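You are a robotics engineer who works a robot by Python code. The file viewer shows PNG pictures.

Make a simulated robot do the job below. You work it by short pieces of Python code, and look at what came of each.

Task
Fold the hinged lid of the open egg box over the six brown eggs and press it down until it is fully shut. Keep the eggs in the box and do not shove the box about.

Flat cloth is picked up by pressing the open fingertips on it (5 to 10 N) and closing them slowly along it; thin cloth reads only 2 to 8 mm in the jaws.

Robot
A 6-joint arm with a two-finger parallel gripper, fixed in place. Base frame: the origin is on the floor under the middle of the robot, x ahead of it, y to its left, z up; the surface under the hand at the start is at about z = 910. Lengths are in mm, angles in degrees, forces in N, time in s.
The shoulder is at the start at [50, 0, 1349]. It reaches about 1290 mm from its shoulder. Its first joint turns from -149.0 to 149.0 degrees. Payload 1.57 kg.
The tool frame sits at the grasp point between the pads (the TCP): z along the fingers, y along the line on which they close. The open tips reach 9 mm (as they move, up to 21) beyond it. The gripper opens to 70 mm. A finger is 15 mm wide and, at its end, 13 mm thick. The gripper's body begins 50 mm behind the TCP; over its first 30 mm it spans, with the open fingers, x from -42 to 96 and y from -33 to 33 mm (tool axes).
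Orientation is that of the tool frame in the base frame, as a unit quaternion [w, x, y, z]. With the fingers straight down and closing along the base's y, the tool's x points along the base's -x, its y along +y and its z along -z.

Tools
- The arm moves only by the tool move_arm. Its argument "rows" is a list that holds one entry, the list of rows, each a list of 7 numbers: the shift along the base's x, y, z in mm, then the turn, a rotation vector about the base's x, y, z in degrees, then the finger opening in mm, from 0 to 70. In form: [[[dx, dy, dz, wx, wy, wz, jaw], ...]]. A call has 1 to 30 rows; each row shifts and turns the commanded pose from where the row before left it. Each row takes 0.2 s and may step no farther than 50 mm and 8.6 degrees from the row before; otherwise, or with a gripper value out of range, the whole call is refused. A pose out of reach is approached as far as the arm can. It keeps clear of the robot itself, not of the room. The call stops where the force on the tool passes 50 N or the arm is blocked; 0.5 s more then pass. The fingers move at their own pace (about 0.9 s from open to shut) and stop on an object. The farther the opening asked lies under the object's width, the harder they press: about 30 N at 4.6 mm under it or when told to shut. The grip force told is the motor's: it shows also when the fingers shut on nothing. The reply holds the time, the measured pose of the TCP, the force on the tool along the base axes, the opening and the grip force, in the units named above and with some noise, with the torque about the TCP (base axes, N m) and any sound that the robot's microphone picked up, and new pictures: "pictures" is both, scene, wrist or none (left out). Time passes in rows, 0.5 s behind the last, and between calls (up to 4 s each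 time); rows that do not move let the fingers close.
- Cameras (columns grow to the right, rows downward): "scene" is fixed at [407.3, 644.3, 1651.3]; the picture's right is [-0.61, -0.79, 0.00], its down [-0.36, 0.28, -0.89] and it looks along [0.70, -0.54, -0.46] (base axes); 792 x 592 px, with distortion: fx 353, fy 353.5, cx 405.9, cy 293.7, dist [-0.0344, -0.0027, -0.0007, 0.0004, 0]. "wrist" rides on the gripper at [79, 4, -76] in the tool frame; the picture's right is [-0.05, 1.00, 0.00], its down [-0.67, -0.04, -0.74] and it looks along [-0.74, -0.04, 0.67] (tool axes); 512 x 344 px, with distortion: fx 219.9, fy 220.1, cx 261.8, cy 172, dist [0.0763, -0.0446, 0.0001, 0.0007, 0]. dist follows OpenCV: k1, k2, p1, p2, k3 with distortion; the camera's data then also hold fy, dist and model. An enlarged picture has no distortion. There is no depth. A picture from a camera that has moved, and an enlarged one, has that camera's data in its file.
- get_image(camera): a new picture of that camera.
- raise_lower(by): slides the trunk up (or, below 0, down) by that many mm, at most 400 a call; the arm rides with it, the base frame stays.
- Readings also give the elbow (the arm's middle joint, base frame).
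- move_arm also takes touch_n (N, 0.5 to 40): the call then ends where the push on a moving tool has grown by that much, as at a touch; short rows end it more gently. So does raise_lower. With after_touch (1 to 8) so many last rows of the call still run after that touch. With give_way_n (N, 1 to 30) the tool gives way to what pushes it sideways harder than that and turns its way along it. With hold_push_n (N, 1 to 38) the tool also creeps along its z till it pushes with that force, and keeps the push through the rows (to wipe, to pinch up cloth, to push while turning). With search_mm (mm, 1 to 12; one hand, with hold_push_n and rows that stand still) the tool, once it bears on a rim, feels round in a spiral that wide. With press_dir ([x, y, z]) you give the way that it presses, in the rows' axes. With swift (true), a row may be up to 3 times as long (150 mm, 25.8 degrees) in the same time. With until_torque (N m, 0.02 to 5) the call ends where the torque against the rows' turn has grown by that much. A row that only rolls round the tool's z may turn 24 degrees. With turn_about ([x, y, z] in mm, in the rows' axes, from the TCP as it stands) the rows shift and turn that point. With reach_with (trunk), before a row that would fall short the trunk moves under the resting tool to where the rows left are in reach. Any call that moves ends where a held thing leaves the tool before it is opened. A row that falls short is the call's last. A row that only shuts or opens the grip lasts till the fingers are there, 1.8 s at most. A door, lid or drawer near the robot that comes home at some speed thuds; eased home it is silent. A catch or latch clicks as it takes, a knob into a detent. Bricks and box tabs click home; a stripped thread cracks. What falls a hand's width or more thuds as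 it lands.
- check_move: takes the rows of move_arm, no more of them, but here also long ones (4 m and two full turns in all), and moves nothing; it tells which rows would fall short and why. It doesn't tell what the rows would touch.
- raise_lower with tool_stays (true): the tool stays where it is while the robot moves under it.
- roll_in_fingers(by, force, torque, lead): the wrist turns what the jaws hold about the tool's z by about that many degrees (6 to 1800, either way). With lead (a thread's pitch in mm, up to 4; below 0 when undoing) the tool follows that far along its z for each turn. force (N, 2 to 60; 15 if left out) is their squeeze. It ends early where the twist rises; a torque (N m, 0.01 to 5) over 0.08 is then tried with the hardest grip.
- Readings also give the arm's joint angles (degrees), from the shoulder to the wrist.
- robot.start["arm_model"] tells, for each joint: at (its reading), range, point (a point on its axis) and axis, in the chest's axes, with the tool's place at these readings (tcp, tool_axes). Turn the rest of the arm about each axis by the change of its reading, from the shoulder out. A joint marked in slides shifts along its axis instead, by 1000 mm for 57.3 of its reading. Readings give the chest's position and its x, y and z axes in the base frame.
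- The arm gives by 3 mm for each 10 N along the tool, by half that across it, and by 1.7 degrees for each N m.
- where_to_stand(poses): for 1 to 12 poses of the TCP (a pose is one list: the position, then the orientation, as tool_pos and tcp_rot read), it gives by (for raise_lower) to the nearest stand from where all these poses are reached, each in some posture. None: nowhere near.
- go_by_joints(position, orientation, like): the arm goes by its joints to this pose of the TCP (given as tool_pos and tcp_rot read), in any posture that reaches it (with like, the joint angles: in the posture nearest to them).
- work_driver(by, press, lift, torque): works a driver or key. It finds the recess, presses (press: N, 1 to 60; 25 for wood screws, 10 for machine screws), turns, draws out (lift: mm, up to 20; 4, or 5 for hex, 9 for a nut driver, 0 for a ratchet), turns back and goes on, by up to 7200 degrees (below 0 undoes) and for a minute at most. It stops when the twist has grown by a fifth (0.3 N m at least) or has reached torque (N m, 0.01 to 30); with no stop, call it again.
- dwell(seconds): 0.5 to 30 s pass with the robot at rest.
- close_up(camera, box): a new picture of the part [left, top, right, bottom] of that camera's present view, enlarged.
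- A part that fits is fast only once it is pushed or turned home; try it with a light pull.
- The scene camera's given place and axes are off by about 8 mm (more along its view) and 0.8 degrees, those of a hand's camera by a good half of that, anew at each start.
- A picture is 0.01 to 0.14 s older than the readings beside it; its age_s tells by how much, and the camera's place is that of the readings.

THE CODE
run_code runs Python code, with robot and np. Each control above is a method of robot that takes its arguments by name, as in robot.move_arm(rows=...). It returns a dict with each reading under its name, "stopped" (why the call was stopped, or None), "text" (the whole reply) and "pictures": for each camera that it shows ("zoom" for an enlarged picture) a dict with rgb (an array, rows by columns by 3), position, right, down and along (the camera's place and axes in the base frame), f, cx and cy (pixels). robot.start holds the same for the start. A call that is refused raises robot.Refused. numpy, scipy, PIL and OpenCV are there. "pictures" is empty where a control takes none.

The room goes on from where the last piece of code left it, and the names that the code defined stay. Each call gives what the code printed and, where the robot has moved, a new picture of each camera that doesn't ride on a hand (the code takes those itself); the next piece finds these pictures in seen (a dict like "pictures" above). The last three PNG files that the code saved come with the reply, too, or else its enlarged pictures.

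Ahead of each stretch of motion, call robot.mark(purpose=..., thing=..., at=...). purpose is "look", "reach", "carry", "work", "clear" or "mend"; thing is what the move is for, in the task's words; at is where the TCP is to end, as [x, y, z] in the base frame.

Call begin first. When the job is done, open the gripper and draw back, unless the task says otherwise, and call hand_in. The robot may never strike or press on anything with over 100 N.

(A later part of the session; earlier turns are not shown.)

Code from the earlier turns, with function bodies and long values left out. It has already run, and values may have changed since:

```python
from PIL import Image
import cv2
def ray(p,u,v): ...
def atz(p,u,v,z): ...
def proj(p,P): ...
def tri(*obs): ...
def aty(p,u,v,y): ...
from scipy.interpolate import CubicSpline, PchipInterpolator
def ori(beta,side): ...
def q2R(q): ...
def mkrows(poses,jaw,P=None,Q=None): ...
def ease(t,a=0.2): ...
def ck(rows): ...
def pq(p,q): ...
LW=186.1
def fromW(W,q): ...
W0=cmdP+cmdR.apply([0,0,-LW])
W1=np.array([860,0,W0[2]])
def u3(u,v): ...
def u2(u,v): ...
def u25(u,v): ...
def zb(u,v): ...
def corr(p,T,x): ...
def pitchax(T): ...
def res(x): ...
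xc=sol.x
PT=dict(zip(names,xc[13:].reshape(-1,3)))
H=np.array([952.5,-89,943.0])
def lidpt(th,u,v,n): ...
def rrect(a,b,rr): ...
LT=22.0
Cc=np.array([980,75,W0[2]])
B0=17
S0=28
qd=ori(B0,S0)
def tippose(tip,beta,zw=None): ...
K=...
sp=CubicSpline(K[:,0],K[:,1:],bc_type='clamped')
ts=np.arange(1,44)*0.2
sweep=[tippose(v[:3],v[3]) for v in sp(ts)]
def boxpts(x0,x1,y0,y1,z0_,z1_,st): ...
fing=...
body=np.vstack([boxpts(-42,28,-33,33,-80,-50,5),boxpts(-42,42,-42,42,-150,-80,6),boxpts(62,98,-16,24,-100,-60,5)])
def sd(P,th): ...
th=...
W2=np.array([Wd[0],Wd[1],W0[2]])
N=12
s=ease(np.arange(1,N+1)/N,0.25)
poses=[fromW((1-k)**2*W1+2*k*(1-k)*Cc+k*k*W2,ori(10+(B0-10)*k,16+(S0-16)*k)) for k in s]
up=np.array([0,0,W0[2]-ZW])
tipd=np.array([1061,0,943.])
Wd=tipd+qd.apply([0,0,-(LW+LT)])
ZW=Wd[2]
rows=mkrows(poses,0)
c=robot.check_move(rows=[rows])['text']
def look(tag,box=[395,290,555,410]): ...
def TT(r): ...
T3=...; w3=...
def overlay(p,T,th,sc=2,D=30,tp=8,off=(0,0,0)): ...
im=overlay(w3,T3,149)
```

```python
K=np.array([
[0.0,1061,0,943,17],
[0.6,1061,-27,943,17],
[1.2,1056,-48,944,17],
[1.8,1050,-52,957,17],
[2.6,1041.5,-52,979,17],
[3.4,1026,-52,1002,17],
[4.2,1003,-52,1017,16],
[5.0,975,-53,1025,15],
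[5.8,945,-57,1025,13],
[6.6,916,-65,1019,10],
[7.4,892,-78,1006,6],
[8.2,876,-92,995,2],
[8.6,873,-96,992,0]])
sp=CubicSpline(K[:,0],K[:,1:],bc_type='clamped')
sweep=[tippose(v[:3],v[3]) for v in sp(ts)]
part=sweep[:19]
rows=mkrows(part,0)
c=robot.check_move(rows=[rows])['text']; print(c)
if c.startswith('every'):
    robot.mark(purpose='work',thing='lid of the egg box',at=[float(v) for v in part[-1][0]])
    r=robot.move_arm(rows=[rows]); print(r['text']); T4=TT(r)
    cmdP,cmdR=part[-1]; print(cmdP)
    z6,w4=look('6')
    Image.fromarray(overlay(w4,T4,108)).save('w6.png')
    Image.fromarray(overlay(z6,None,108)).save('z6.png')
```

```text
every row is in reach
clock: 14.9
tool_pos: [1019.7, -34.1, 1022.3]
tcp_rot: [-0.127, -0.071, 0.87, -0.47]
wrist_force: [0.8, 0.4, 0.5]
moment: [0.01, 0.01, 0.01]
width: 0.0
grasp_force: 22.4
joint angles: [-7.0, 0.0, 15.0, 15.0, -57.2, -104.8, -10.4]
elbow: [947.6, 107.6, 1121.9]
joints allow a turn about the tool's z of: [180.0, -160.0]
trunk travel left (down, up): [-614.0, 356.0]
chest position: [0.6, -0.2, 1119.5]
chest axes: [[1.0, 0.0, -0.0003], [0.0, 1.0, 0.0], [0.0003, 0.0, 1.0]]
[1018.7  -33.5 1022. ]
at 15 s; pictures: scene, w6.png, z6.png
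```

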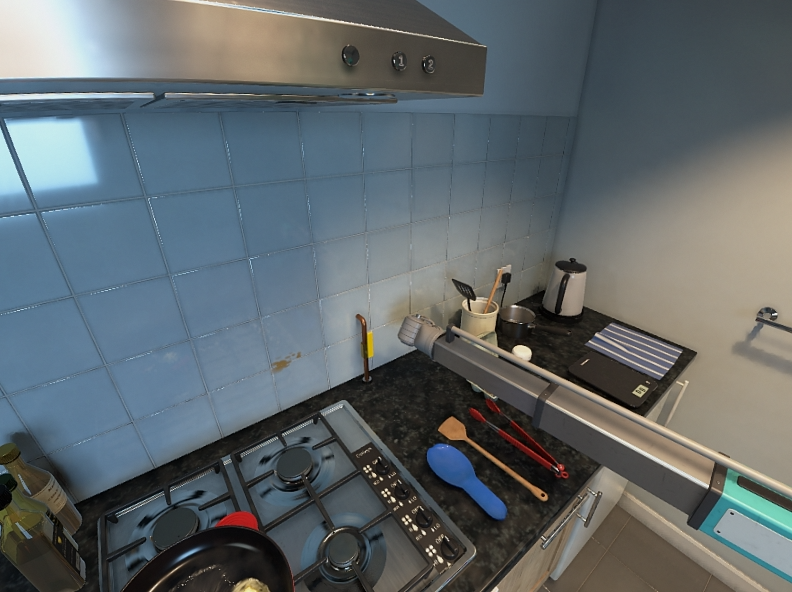

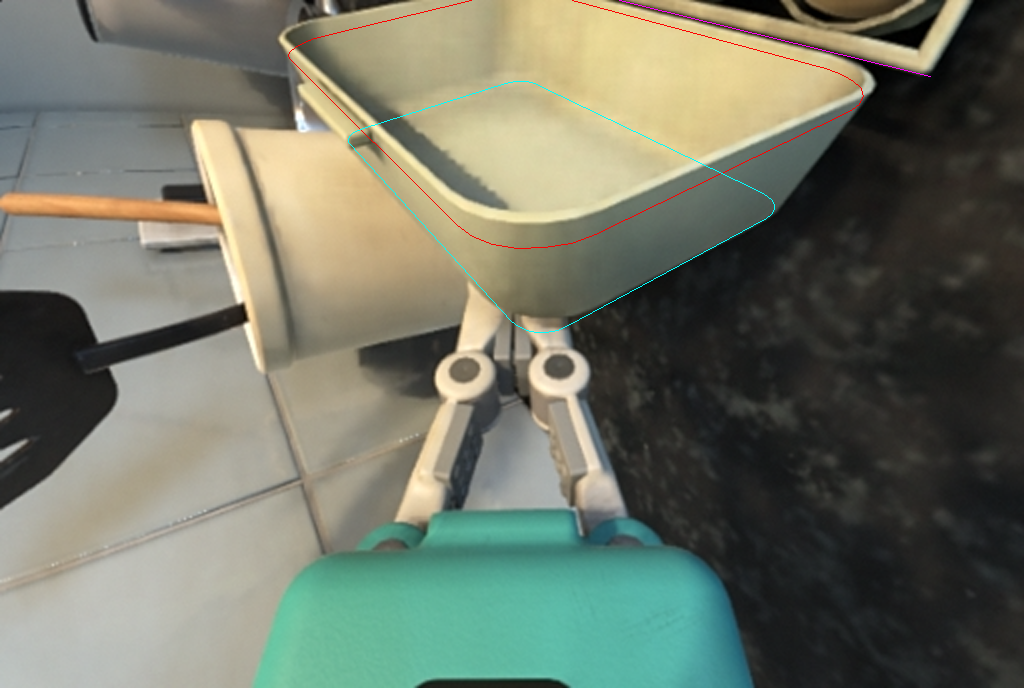

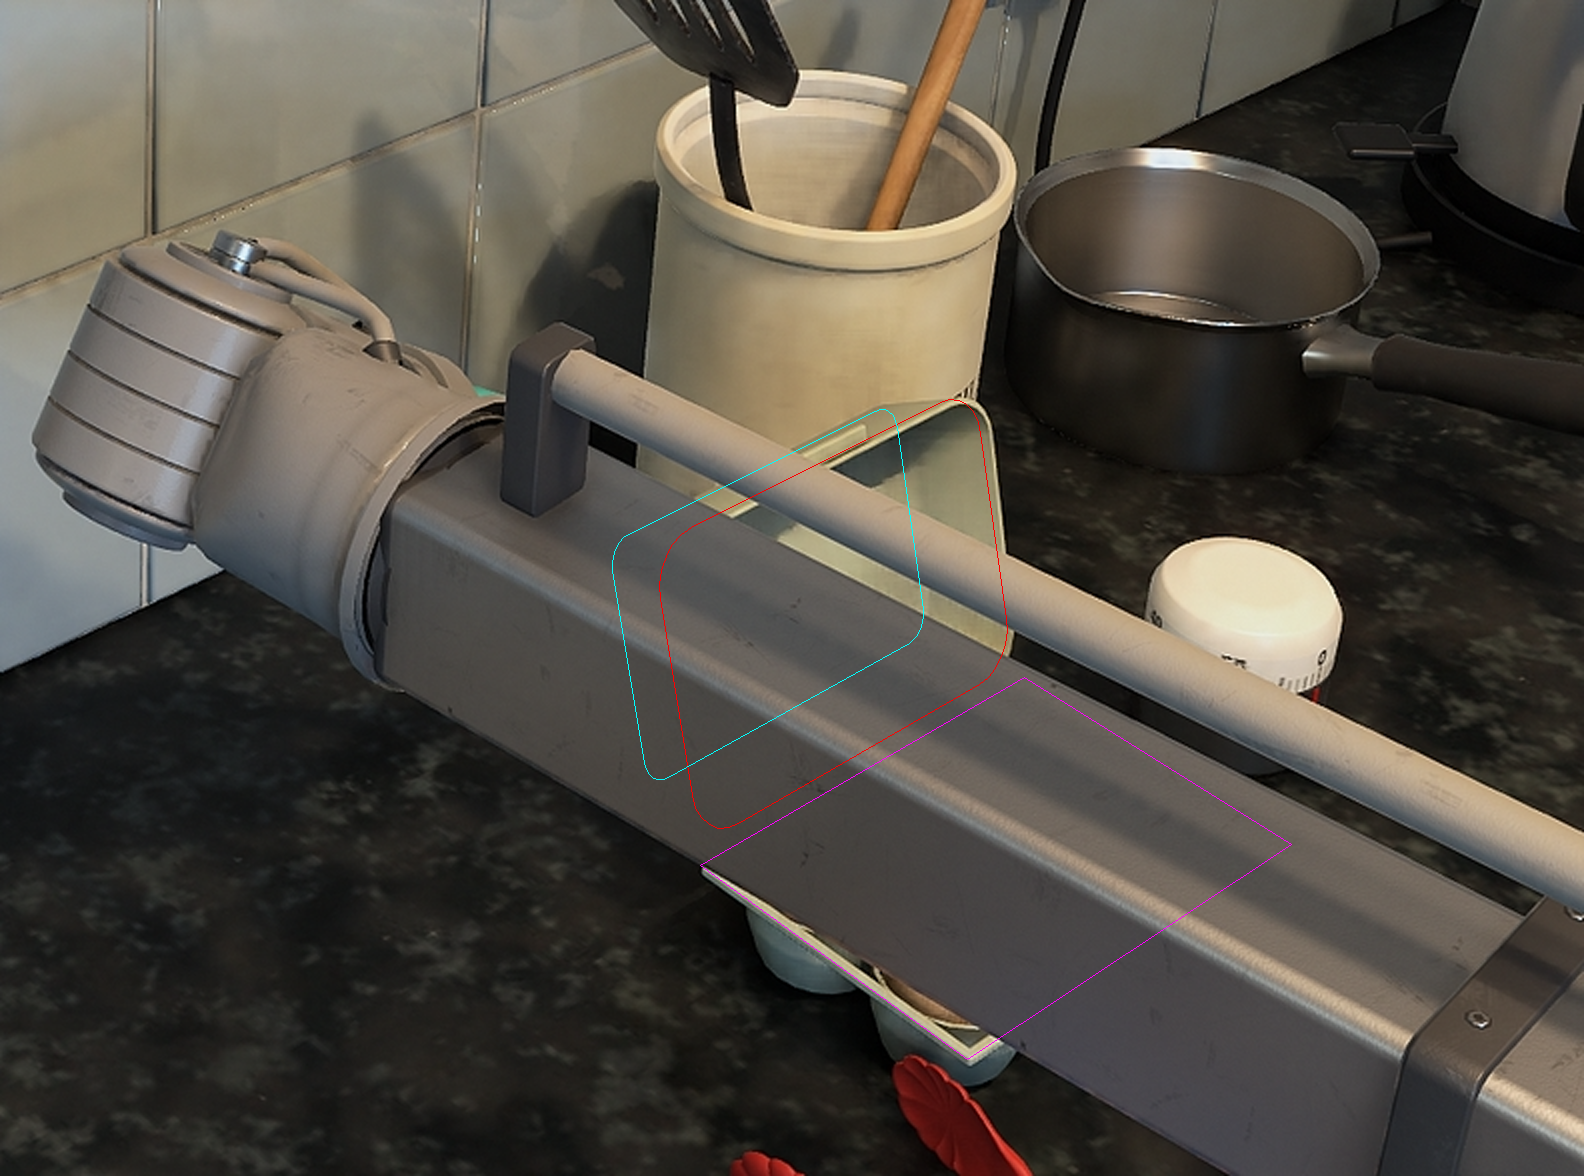

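```python
K[-3:,3]+= [1,2,2]
sp=CubicSpline(K[:,0],K[:,1:],bc_type='clamped')
sweep=[tippose(v[:3],v[3]) for v in sp(ts)]
part=sweep[19:]
rows=mkrows(part,0)
c=robot.check_move(rows=[rows])['text']; print(c)
if c.startswith('every'):
    robot.mark(purpose='work',thing='lid of the egg box',at=[float(v) for v in part[-1][0]])
    r=robot.move_arm(rows=[rows]); print(r['text']); T5=TT(r)
    cmdP,cmdR=part[-1]; print(cmdP)
    z7,w5=look('7',[430,320,550,410])
    Image.fromarray(overlay(w5,T5,6,D=33)).save('o7.png')
```

```text
every row is in reach
clock: 19.9
tool_pos: [872.8, -77.8, 1007.6]
tcp_rot: [-0.001, 0.001, 0.895, -0.447]
wrist_force: [0.5, 0.5, 0.2]
moment: [0.0, -0.02, 0.02]
width: 0.0
grasp_force: 22.7
joint angles: [-4.9, 0.0, 9.9, 9.9, -53.0, -94.0, 3.1]
elbow: [771.5, 62.9, 1120.2]
joints allow a turn about the tool's z of: [170.0, -170.0]
trunk travel left (down, up): [-614.0, 356.0]
chest position: [0.5, -0.2, 1119.0]
chest axes: [[1.0, 0.0, -0.0001], [0.0, 1.0, 0.0], [0.0001, 0.0, 1.0]]
heard: click
[ 873.   -78.4 1007.2]
at 20 s; pictures: scene, z7.png, w7.png, o7.png
```

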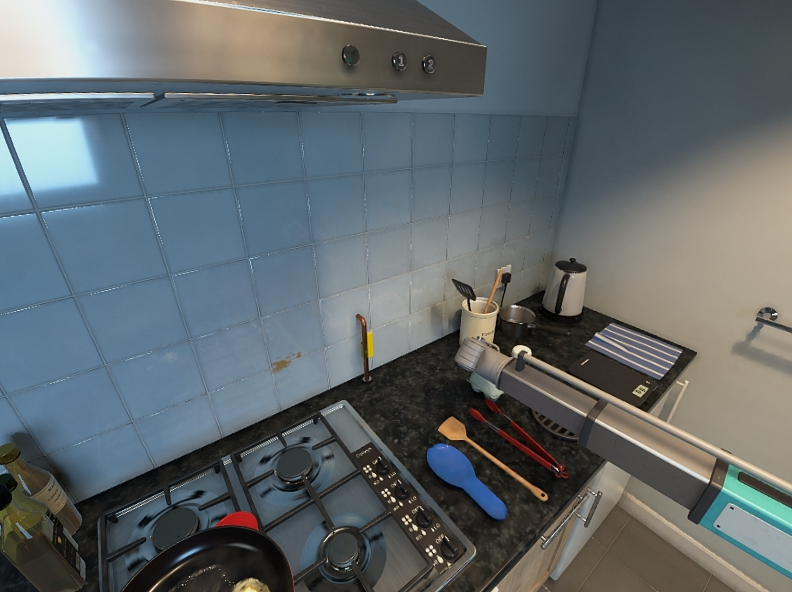

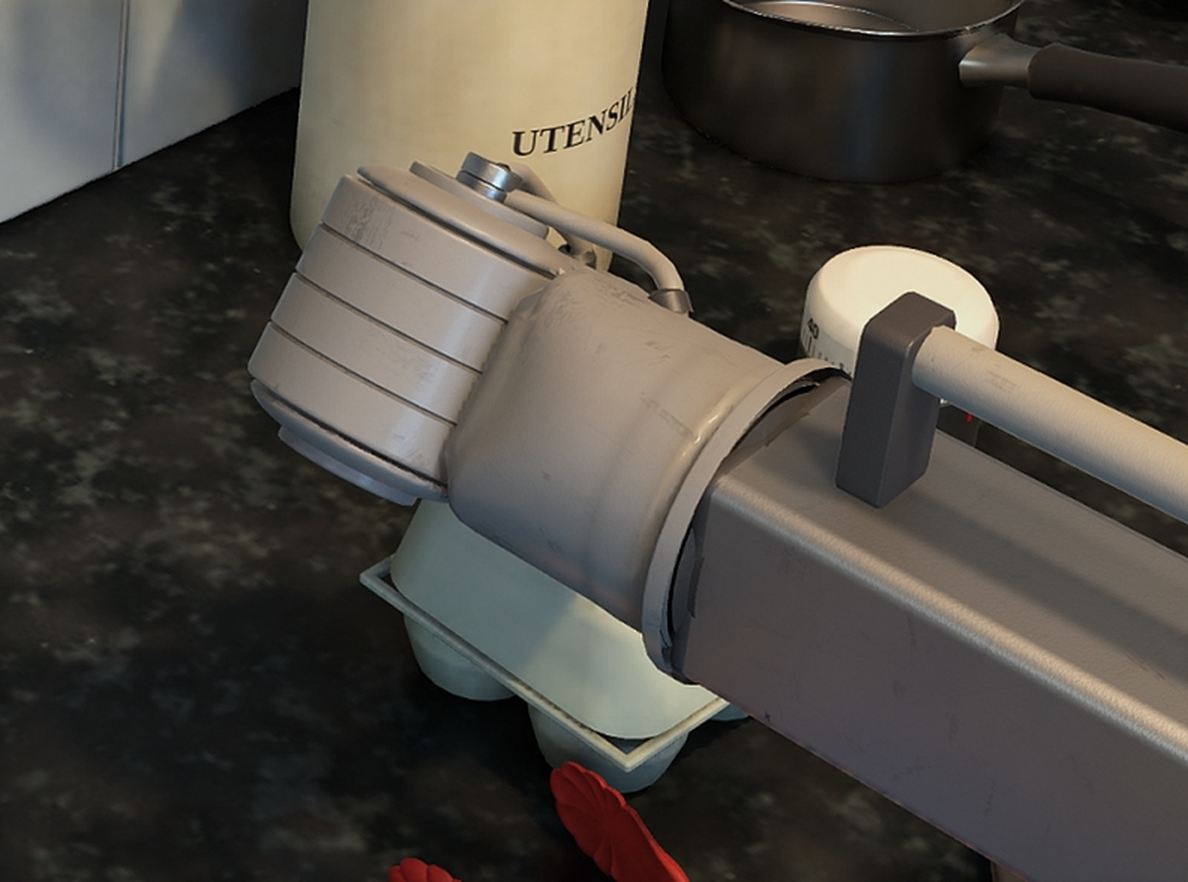

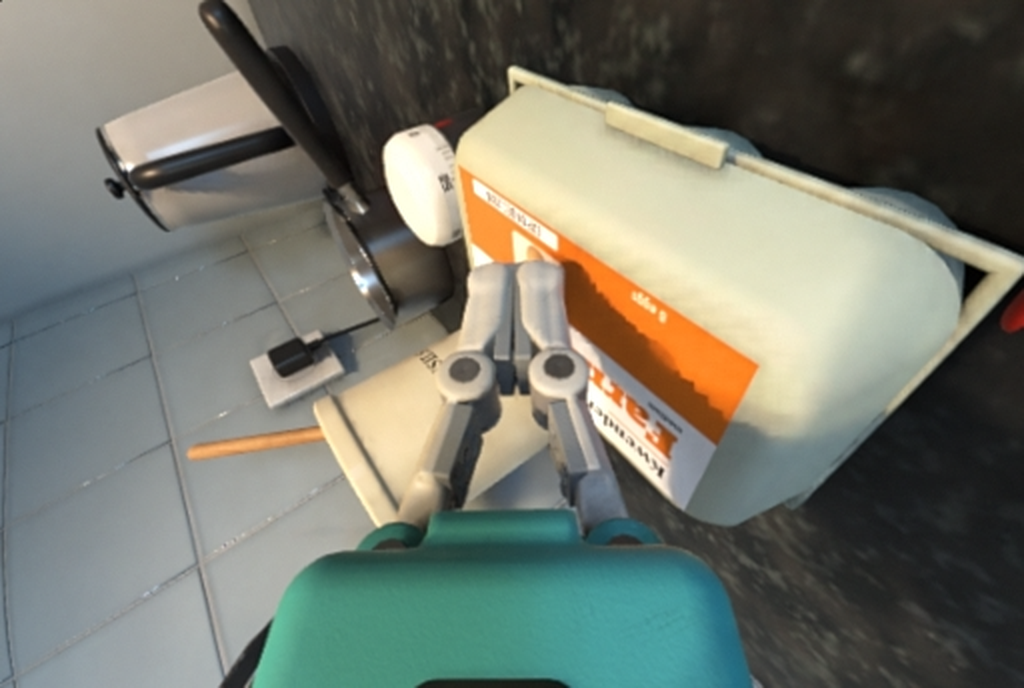

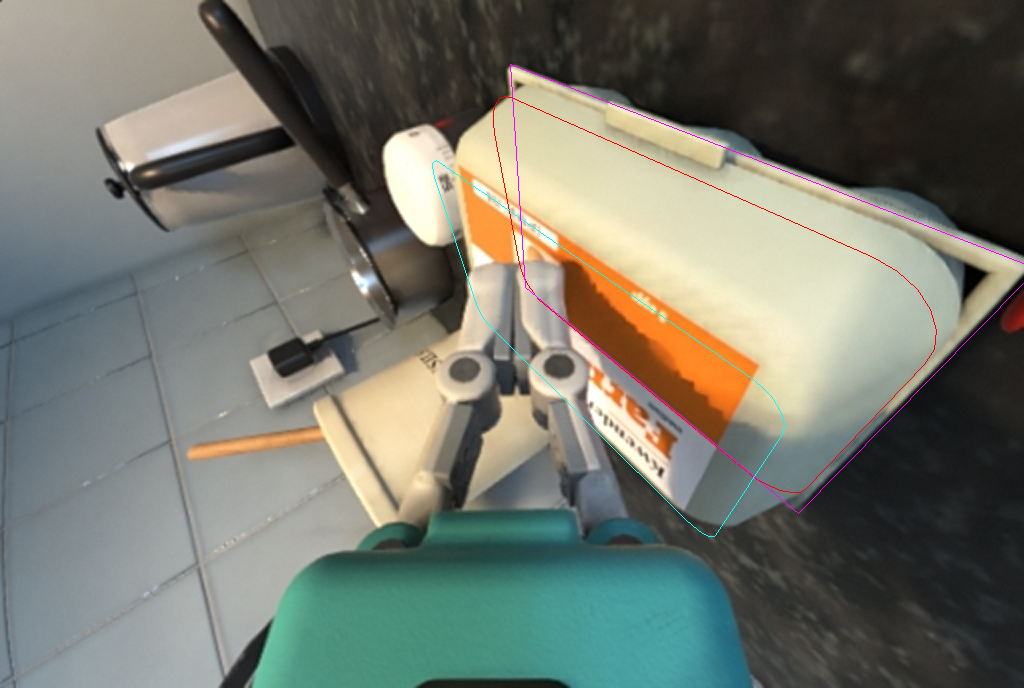

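```python
zs=994-np.cumsum([2,2.5,2,1.2]+[0.7]*12)
part=[tippose([873,-96,z],0) for z in zs]
rows=mkrows(part,0)
c=robot.check_move(rows=[rows])['text']; print(c)
if c.startswith('every'):
    robot.mark(purpose='work',thing='lid of the egg box',at=[float(v) for v in part[9][0]])
    r=robot.move_arm(rows=[rows],touch_n=5); print(r['text']); T6=TT(r)
    print('tip',T6[0]+T6[1].apply([0,0,LT]))
    z8,w6=look('8',[430,320,550,410])
    Image.fromarray(overlay(w6,T6,0,D=32)).save('o8.png')
```

```text
every row is in reach
clock: 22.1
tool_pos: [874.0, -79.8, 998.6]
tcp_rot: [0.0, 0.001, 0.906, -0.423]
wrist_force: [0.7, -0.4, 4.8]
moment: [-0.02, -0.02, 0.04]
width: 0.0
grasp_force: 22.2
joint angles: [-4.4, 0.0, 9.9, 9.9, -50.0, -93.5, 2.9]
elbow: [772.0, 59.1, 1116.5]
joints allow a turn about the tool's z of: [170.0, -170.0]
trunk travel left (down, up): [-613.0, 357.0]
chest position: [0.1, 0.7, 1118.8]
chest axes: [[1.0, 0.0, 0.0003], [0.0, 1.0, 0.0], [-0.0003, 0.0, 1.0]]
stopped in row 9: the force on the tool changed by as much as was asked; the commanded pose now lies on the row's line, as far along as the tool got
tip [874.  -96.7 984.5]
at 22 s; pictures: scene, z8.png, w8.png, o8.png
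```

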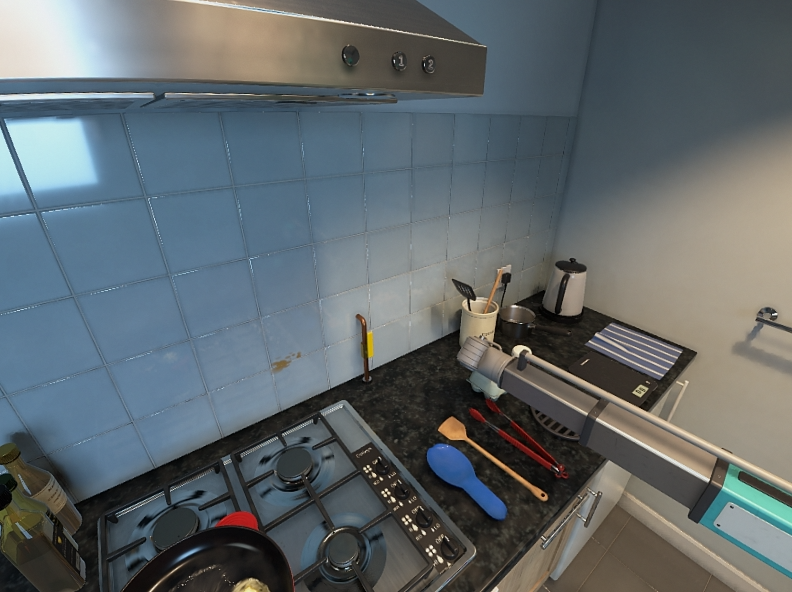

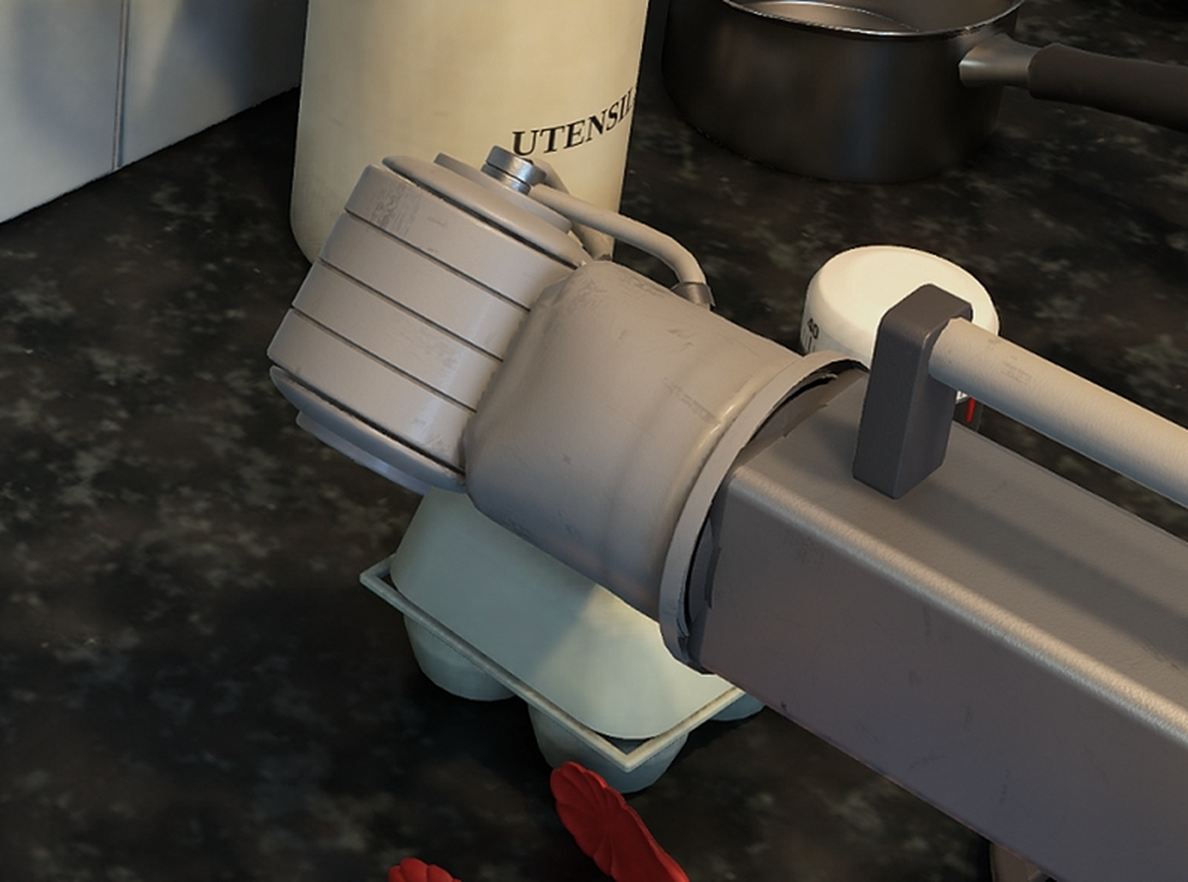

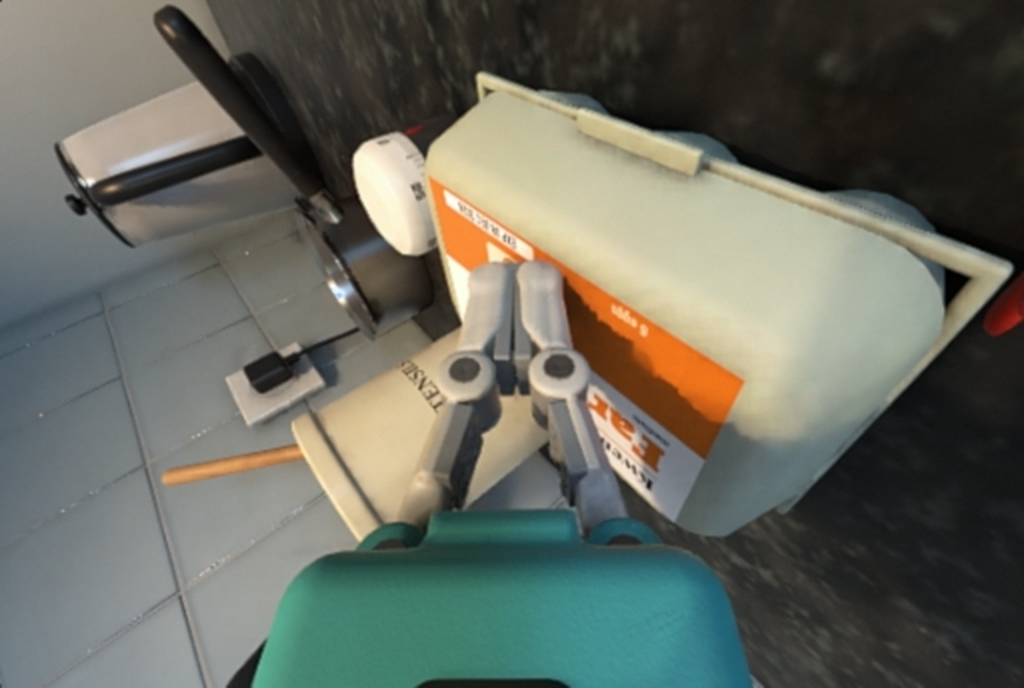

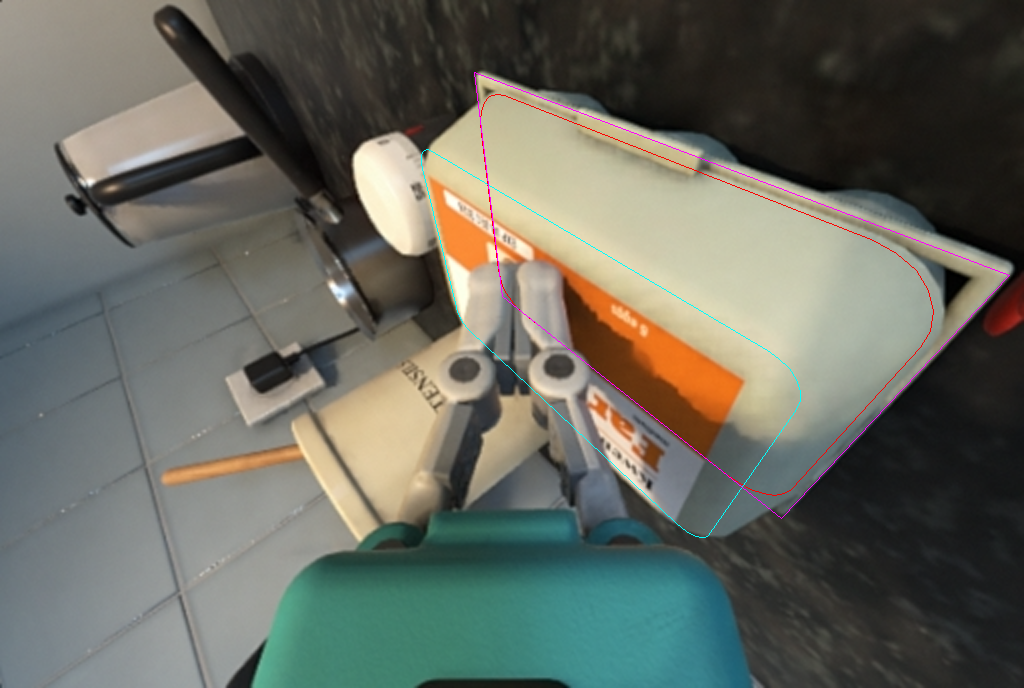

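```python
w6c=corr(w6,T6,xc)
print('tab',aty(w6c,*u2(702,152),-68.4),aty(w6c,*u2(578,109),-108.5))
print('rim',aty(w6c,*u2(1013,265),-11.2),aty(w6c,*u2(477,73),-166.5))
zz=robot.close_up(camera='wrist',box=[230,20,512,200])['pictures']['zoom']
Image.fromarray(zz['rgb']).resize((1280,865),Image.LANCZOS).save('zz.png')
```

```text
tab [841.6 -68.4 947.8] [ 842.4 -108.5  947.3]
rim [851.2 -11.2 929.4] [ 846.8 -166.5  940.7]
at 22 s; pictures: zz.png
```

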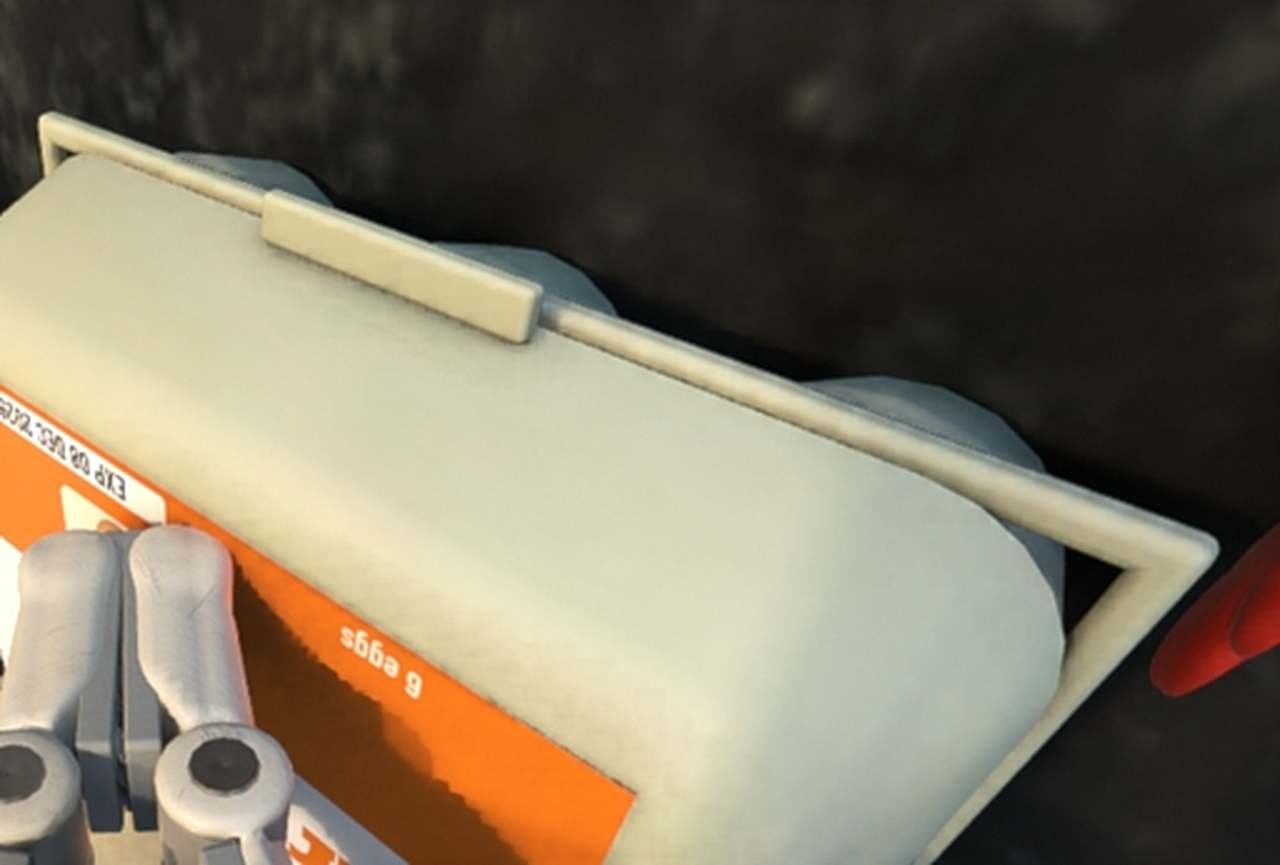

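```python
Wn=T6[0]+T6[1].apply([0,0,-LW])
Wend=np.array([760,20,Wn[2]+140])
robot.mark(purpose='clear',thing='lid of the egg box',at=[float(v) for v in fromW(Wend,ori(0,20))[0]])
r=robot.raise_lower(by=140); print(r['text']); T7=TT(r)
if not r['stopped']:
    Wn=T7[0]+T7[1].apply([0,0,-LW]); Wend[2]=Wn[2]
    sd0=np.degrees(np.arcsin(-T7[1].apply([0,0,1])[1]))
    cmdP,cmdR=fromW(Wn,ori(0,sd0))
    s=ease(np.arange(1,9)/8,0.25)
    part=[fromW(Wn+(Wend-Wn)*k,ori(0,sd0+(20-sd0)*k)) for k in s]
    rows=mkrows(part,70)
    c=robot.check_move(rows=[rows])['text']; print(c)
    if c.startswith('every'):
        r=robot.move_arm(rows=[rows]); print(r['text']); T8=TT(r)
z9,w9=look('9',[430,310,550,410])
Image.fromarray(overlay(z9,None,0,D=32)[450:1120,450:1300]).save('o9.png')
```

```text
clock: 24.2
tool_pos: [873.6, -80.1, 1139.2]
tcp_rot: [0.003, 0.002, 0.907, -0.421]
wrist_force: [-0.4, 0.0, 0.2]
moment: [-0.02, -0.01, -0.01]
width: 0.0
grasp_force: 22.8
joint angles: [-4.3, 0.0, 9.9, 9.9, -49.6, -93.2, 3.1]
elbow: [773.4, 55.9, 1258.2]
trunk travel left (down, up): [-753.0, 217.0]
chest position: [1.0, -0.7, 1259.4]
chest axes: [[1.0, 0.0, -0.0002], [0.0, 1.0, 0.0], [0.0002, 0.0, 1.0]]
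every row is in reach
clock: 26.1
tool_pos: [759.0, -42.1, 1082.8]
tcp_rot: [0.0, 0.0, 0.985, -0.172]
wrist_force: [0.2, -0.6, 0.1]
moment: [0.03, -0.01, 0.02]
width: 70.0
grasp_force: 0.1
joint angles: [-1.7, 0.0, 6.6, 6.6, -19.9, -90.6, 1.6]
elbow: [661.3, 20.4, 1257.2]
joints allow a turn about the tool's z of: [170.0, -170.0]
trunk travel left (down, up): [-753.0, 217.0]
chest position: [0.9, -0.7, 1259.4]
chest axes: [[1.0, 0.0, 0.0], [0.0, 1.0, 0.0], [0.0, 0.0, 1.0]]
at 26 s; pictures: scene, z9.png, w9.png, o9.png
```

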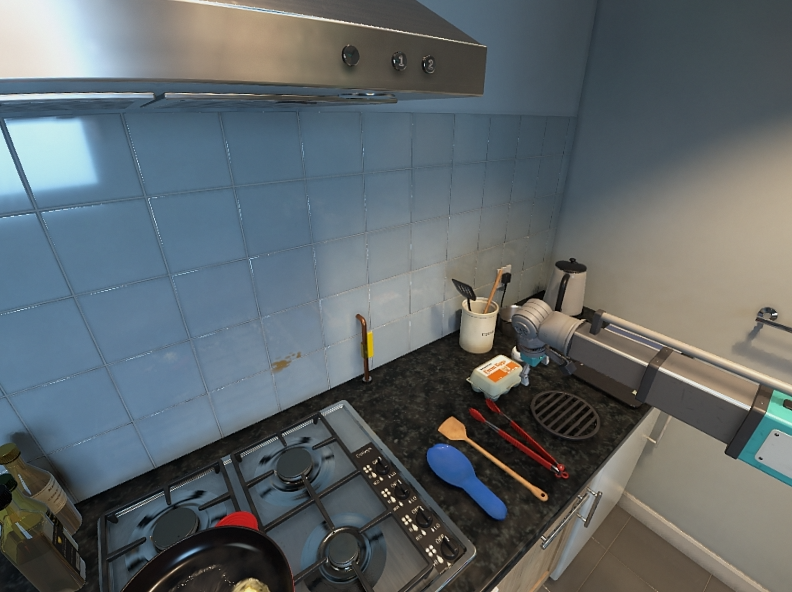

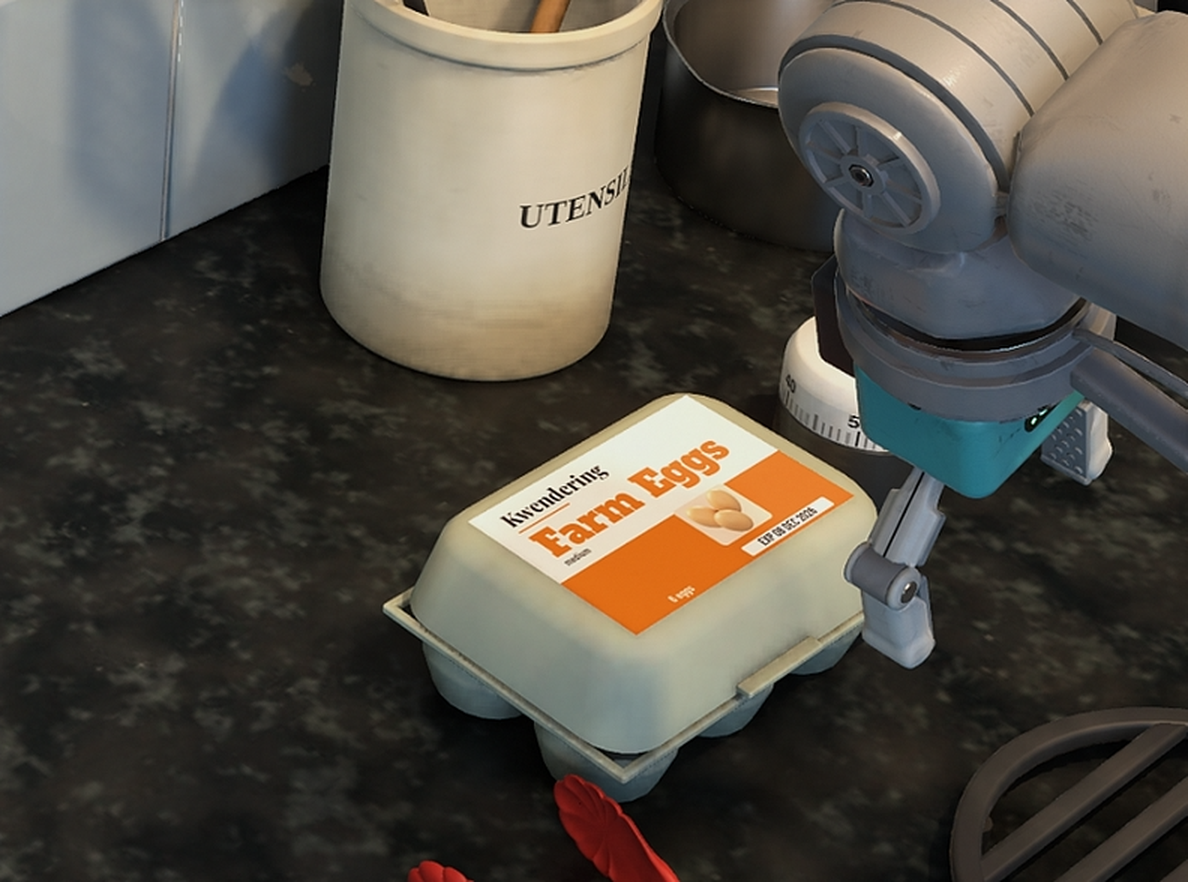

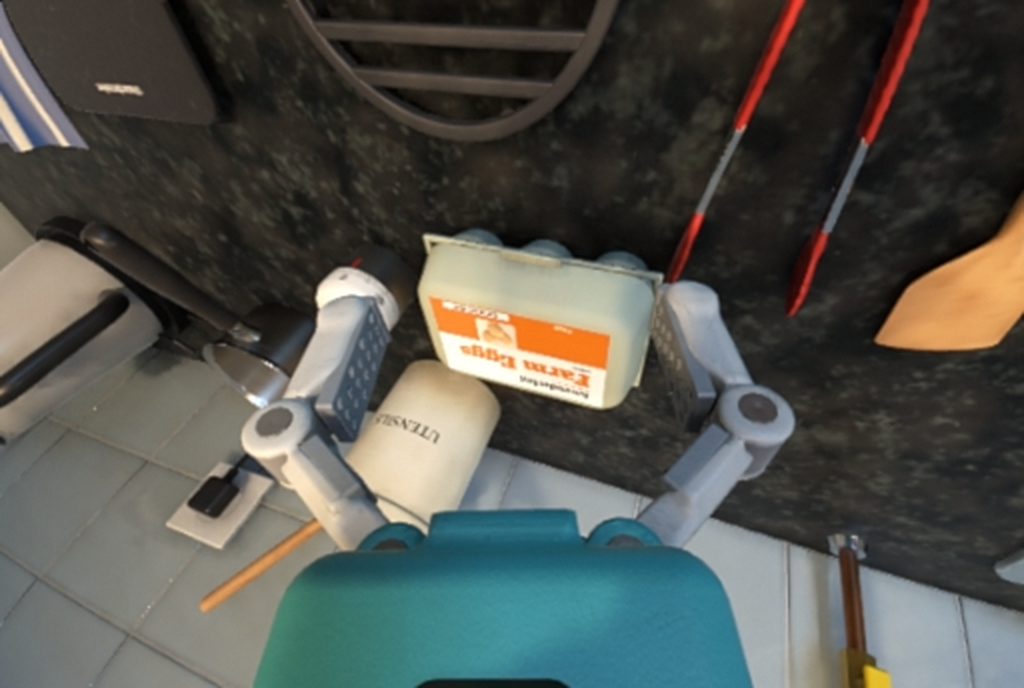

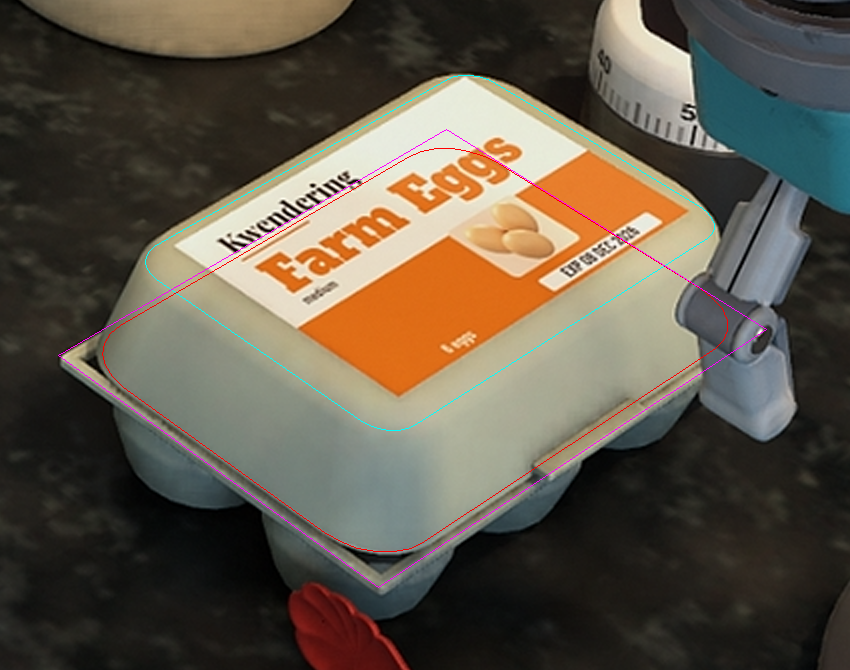

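Request:
hand_in()

```text
Handed in.
```

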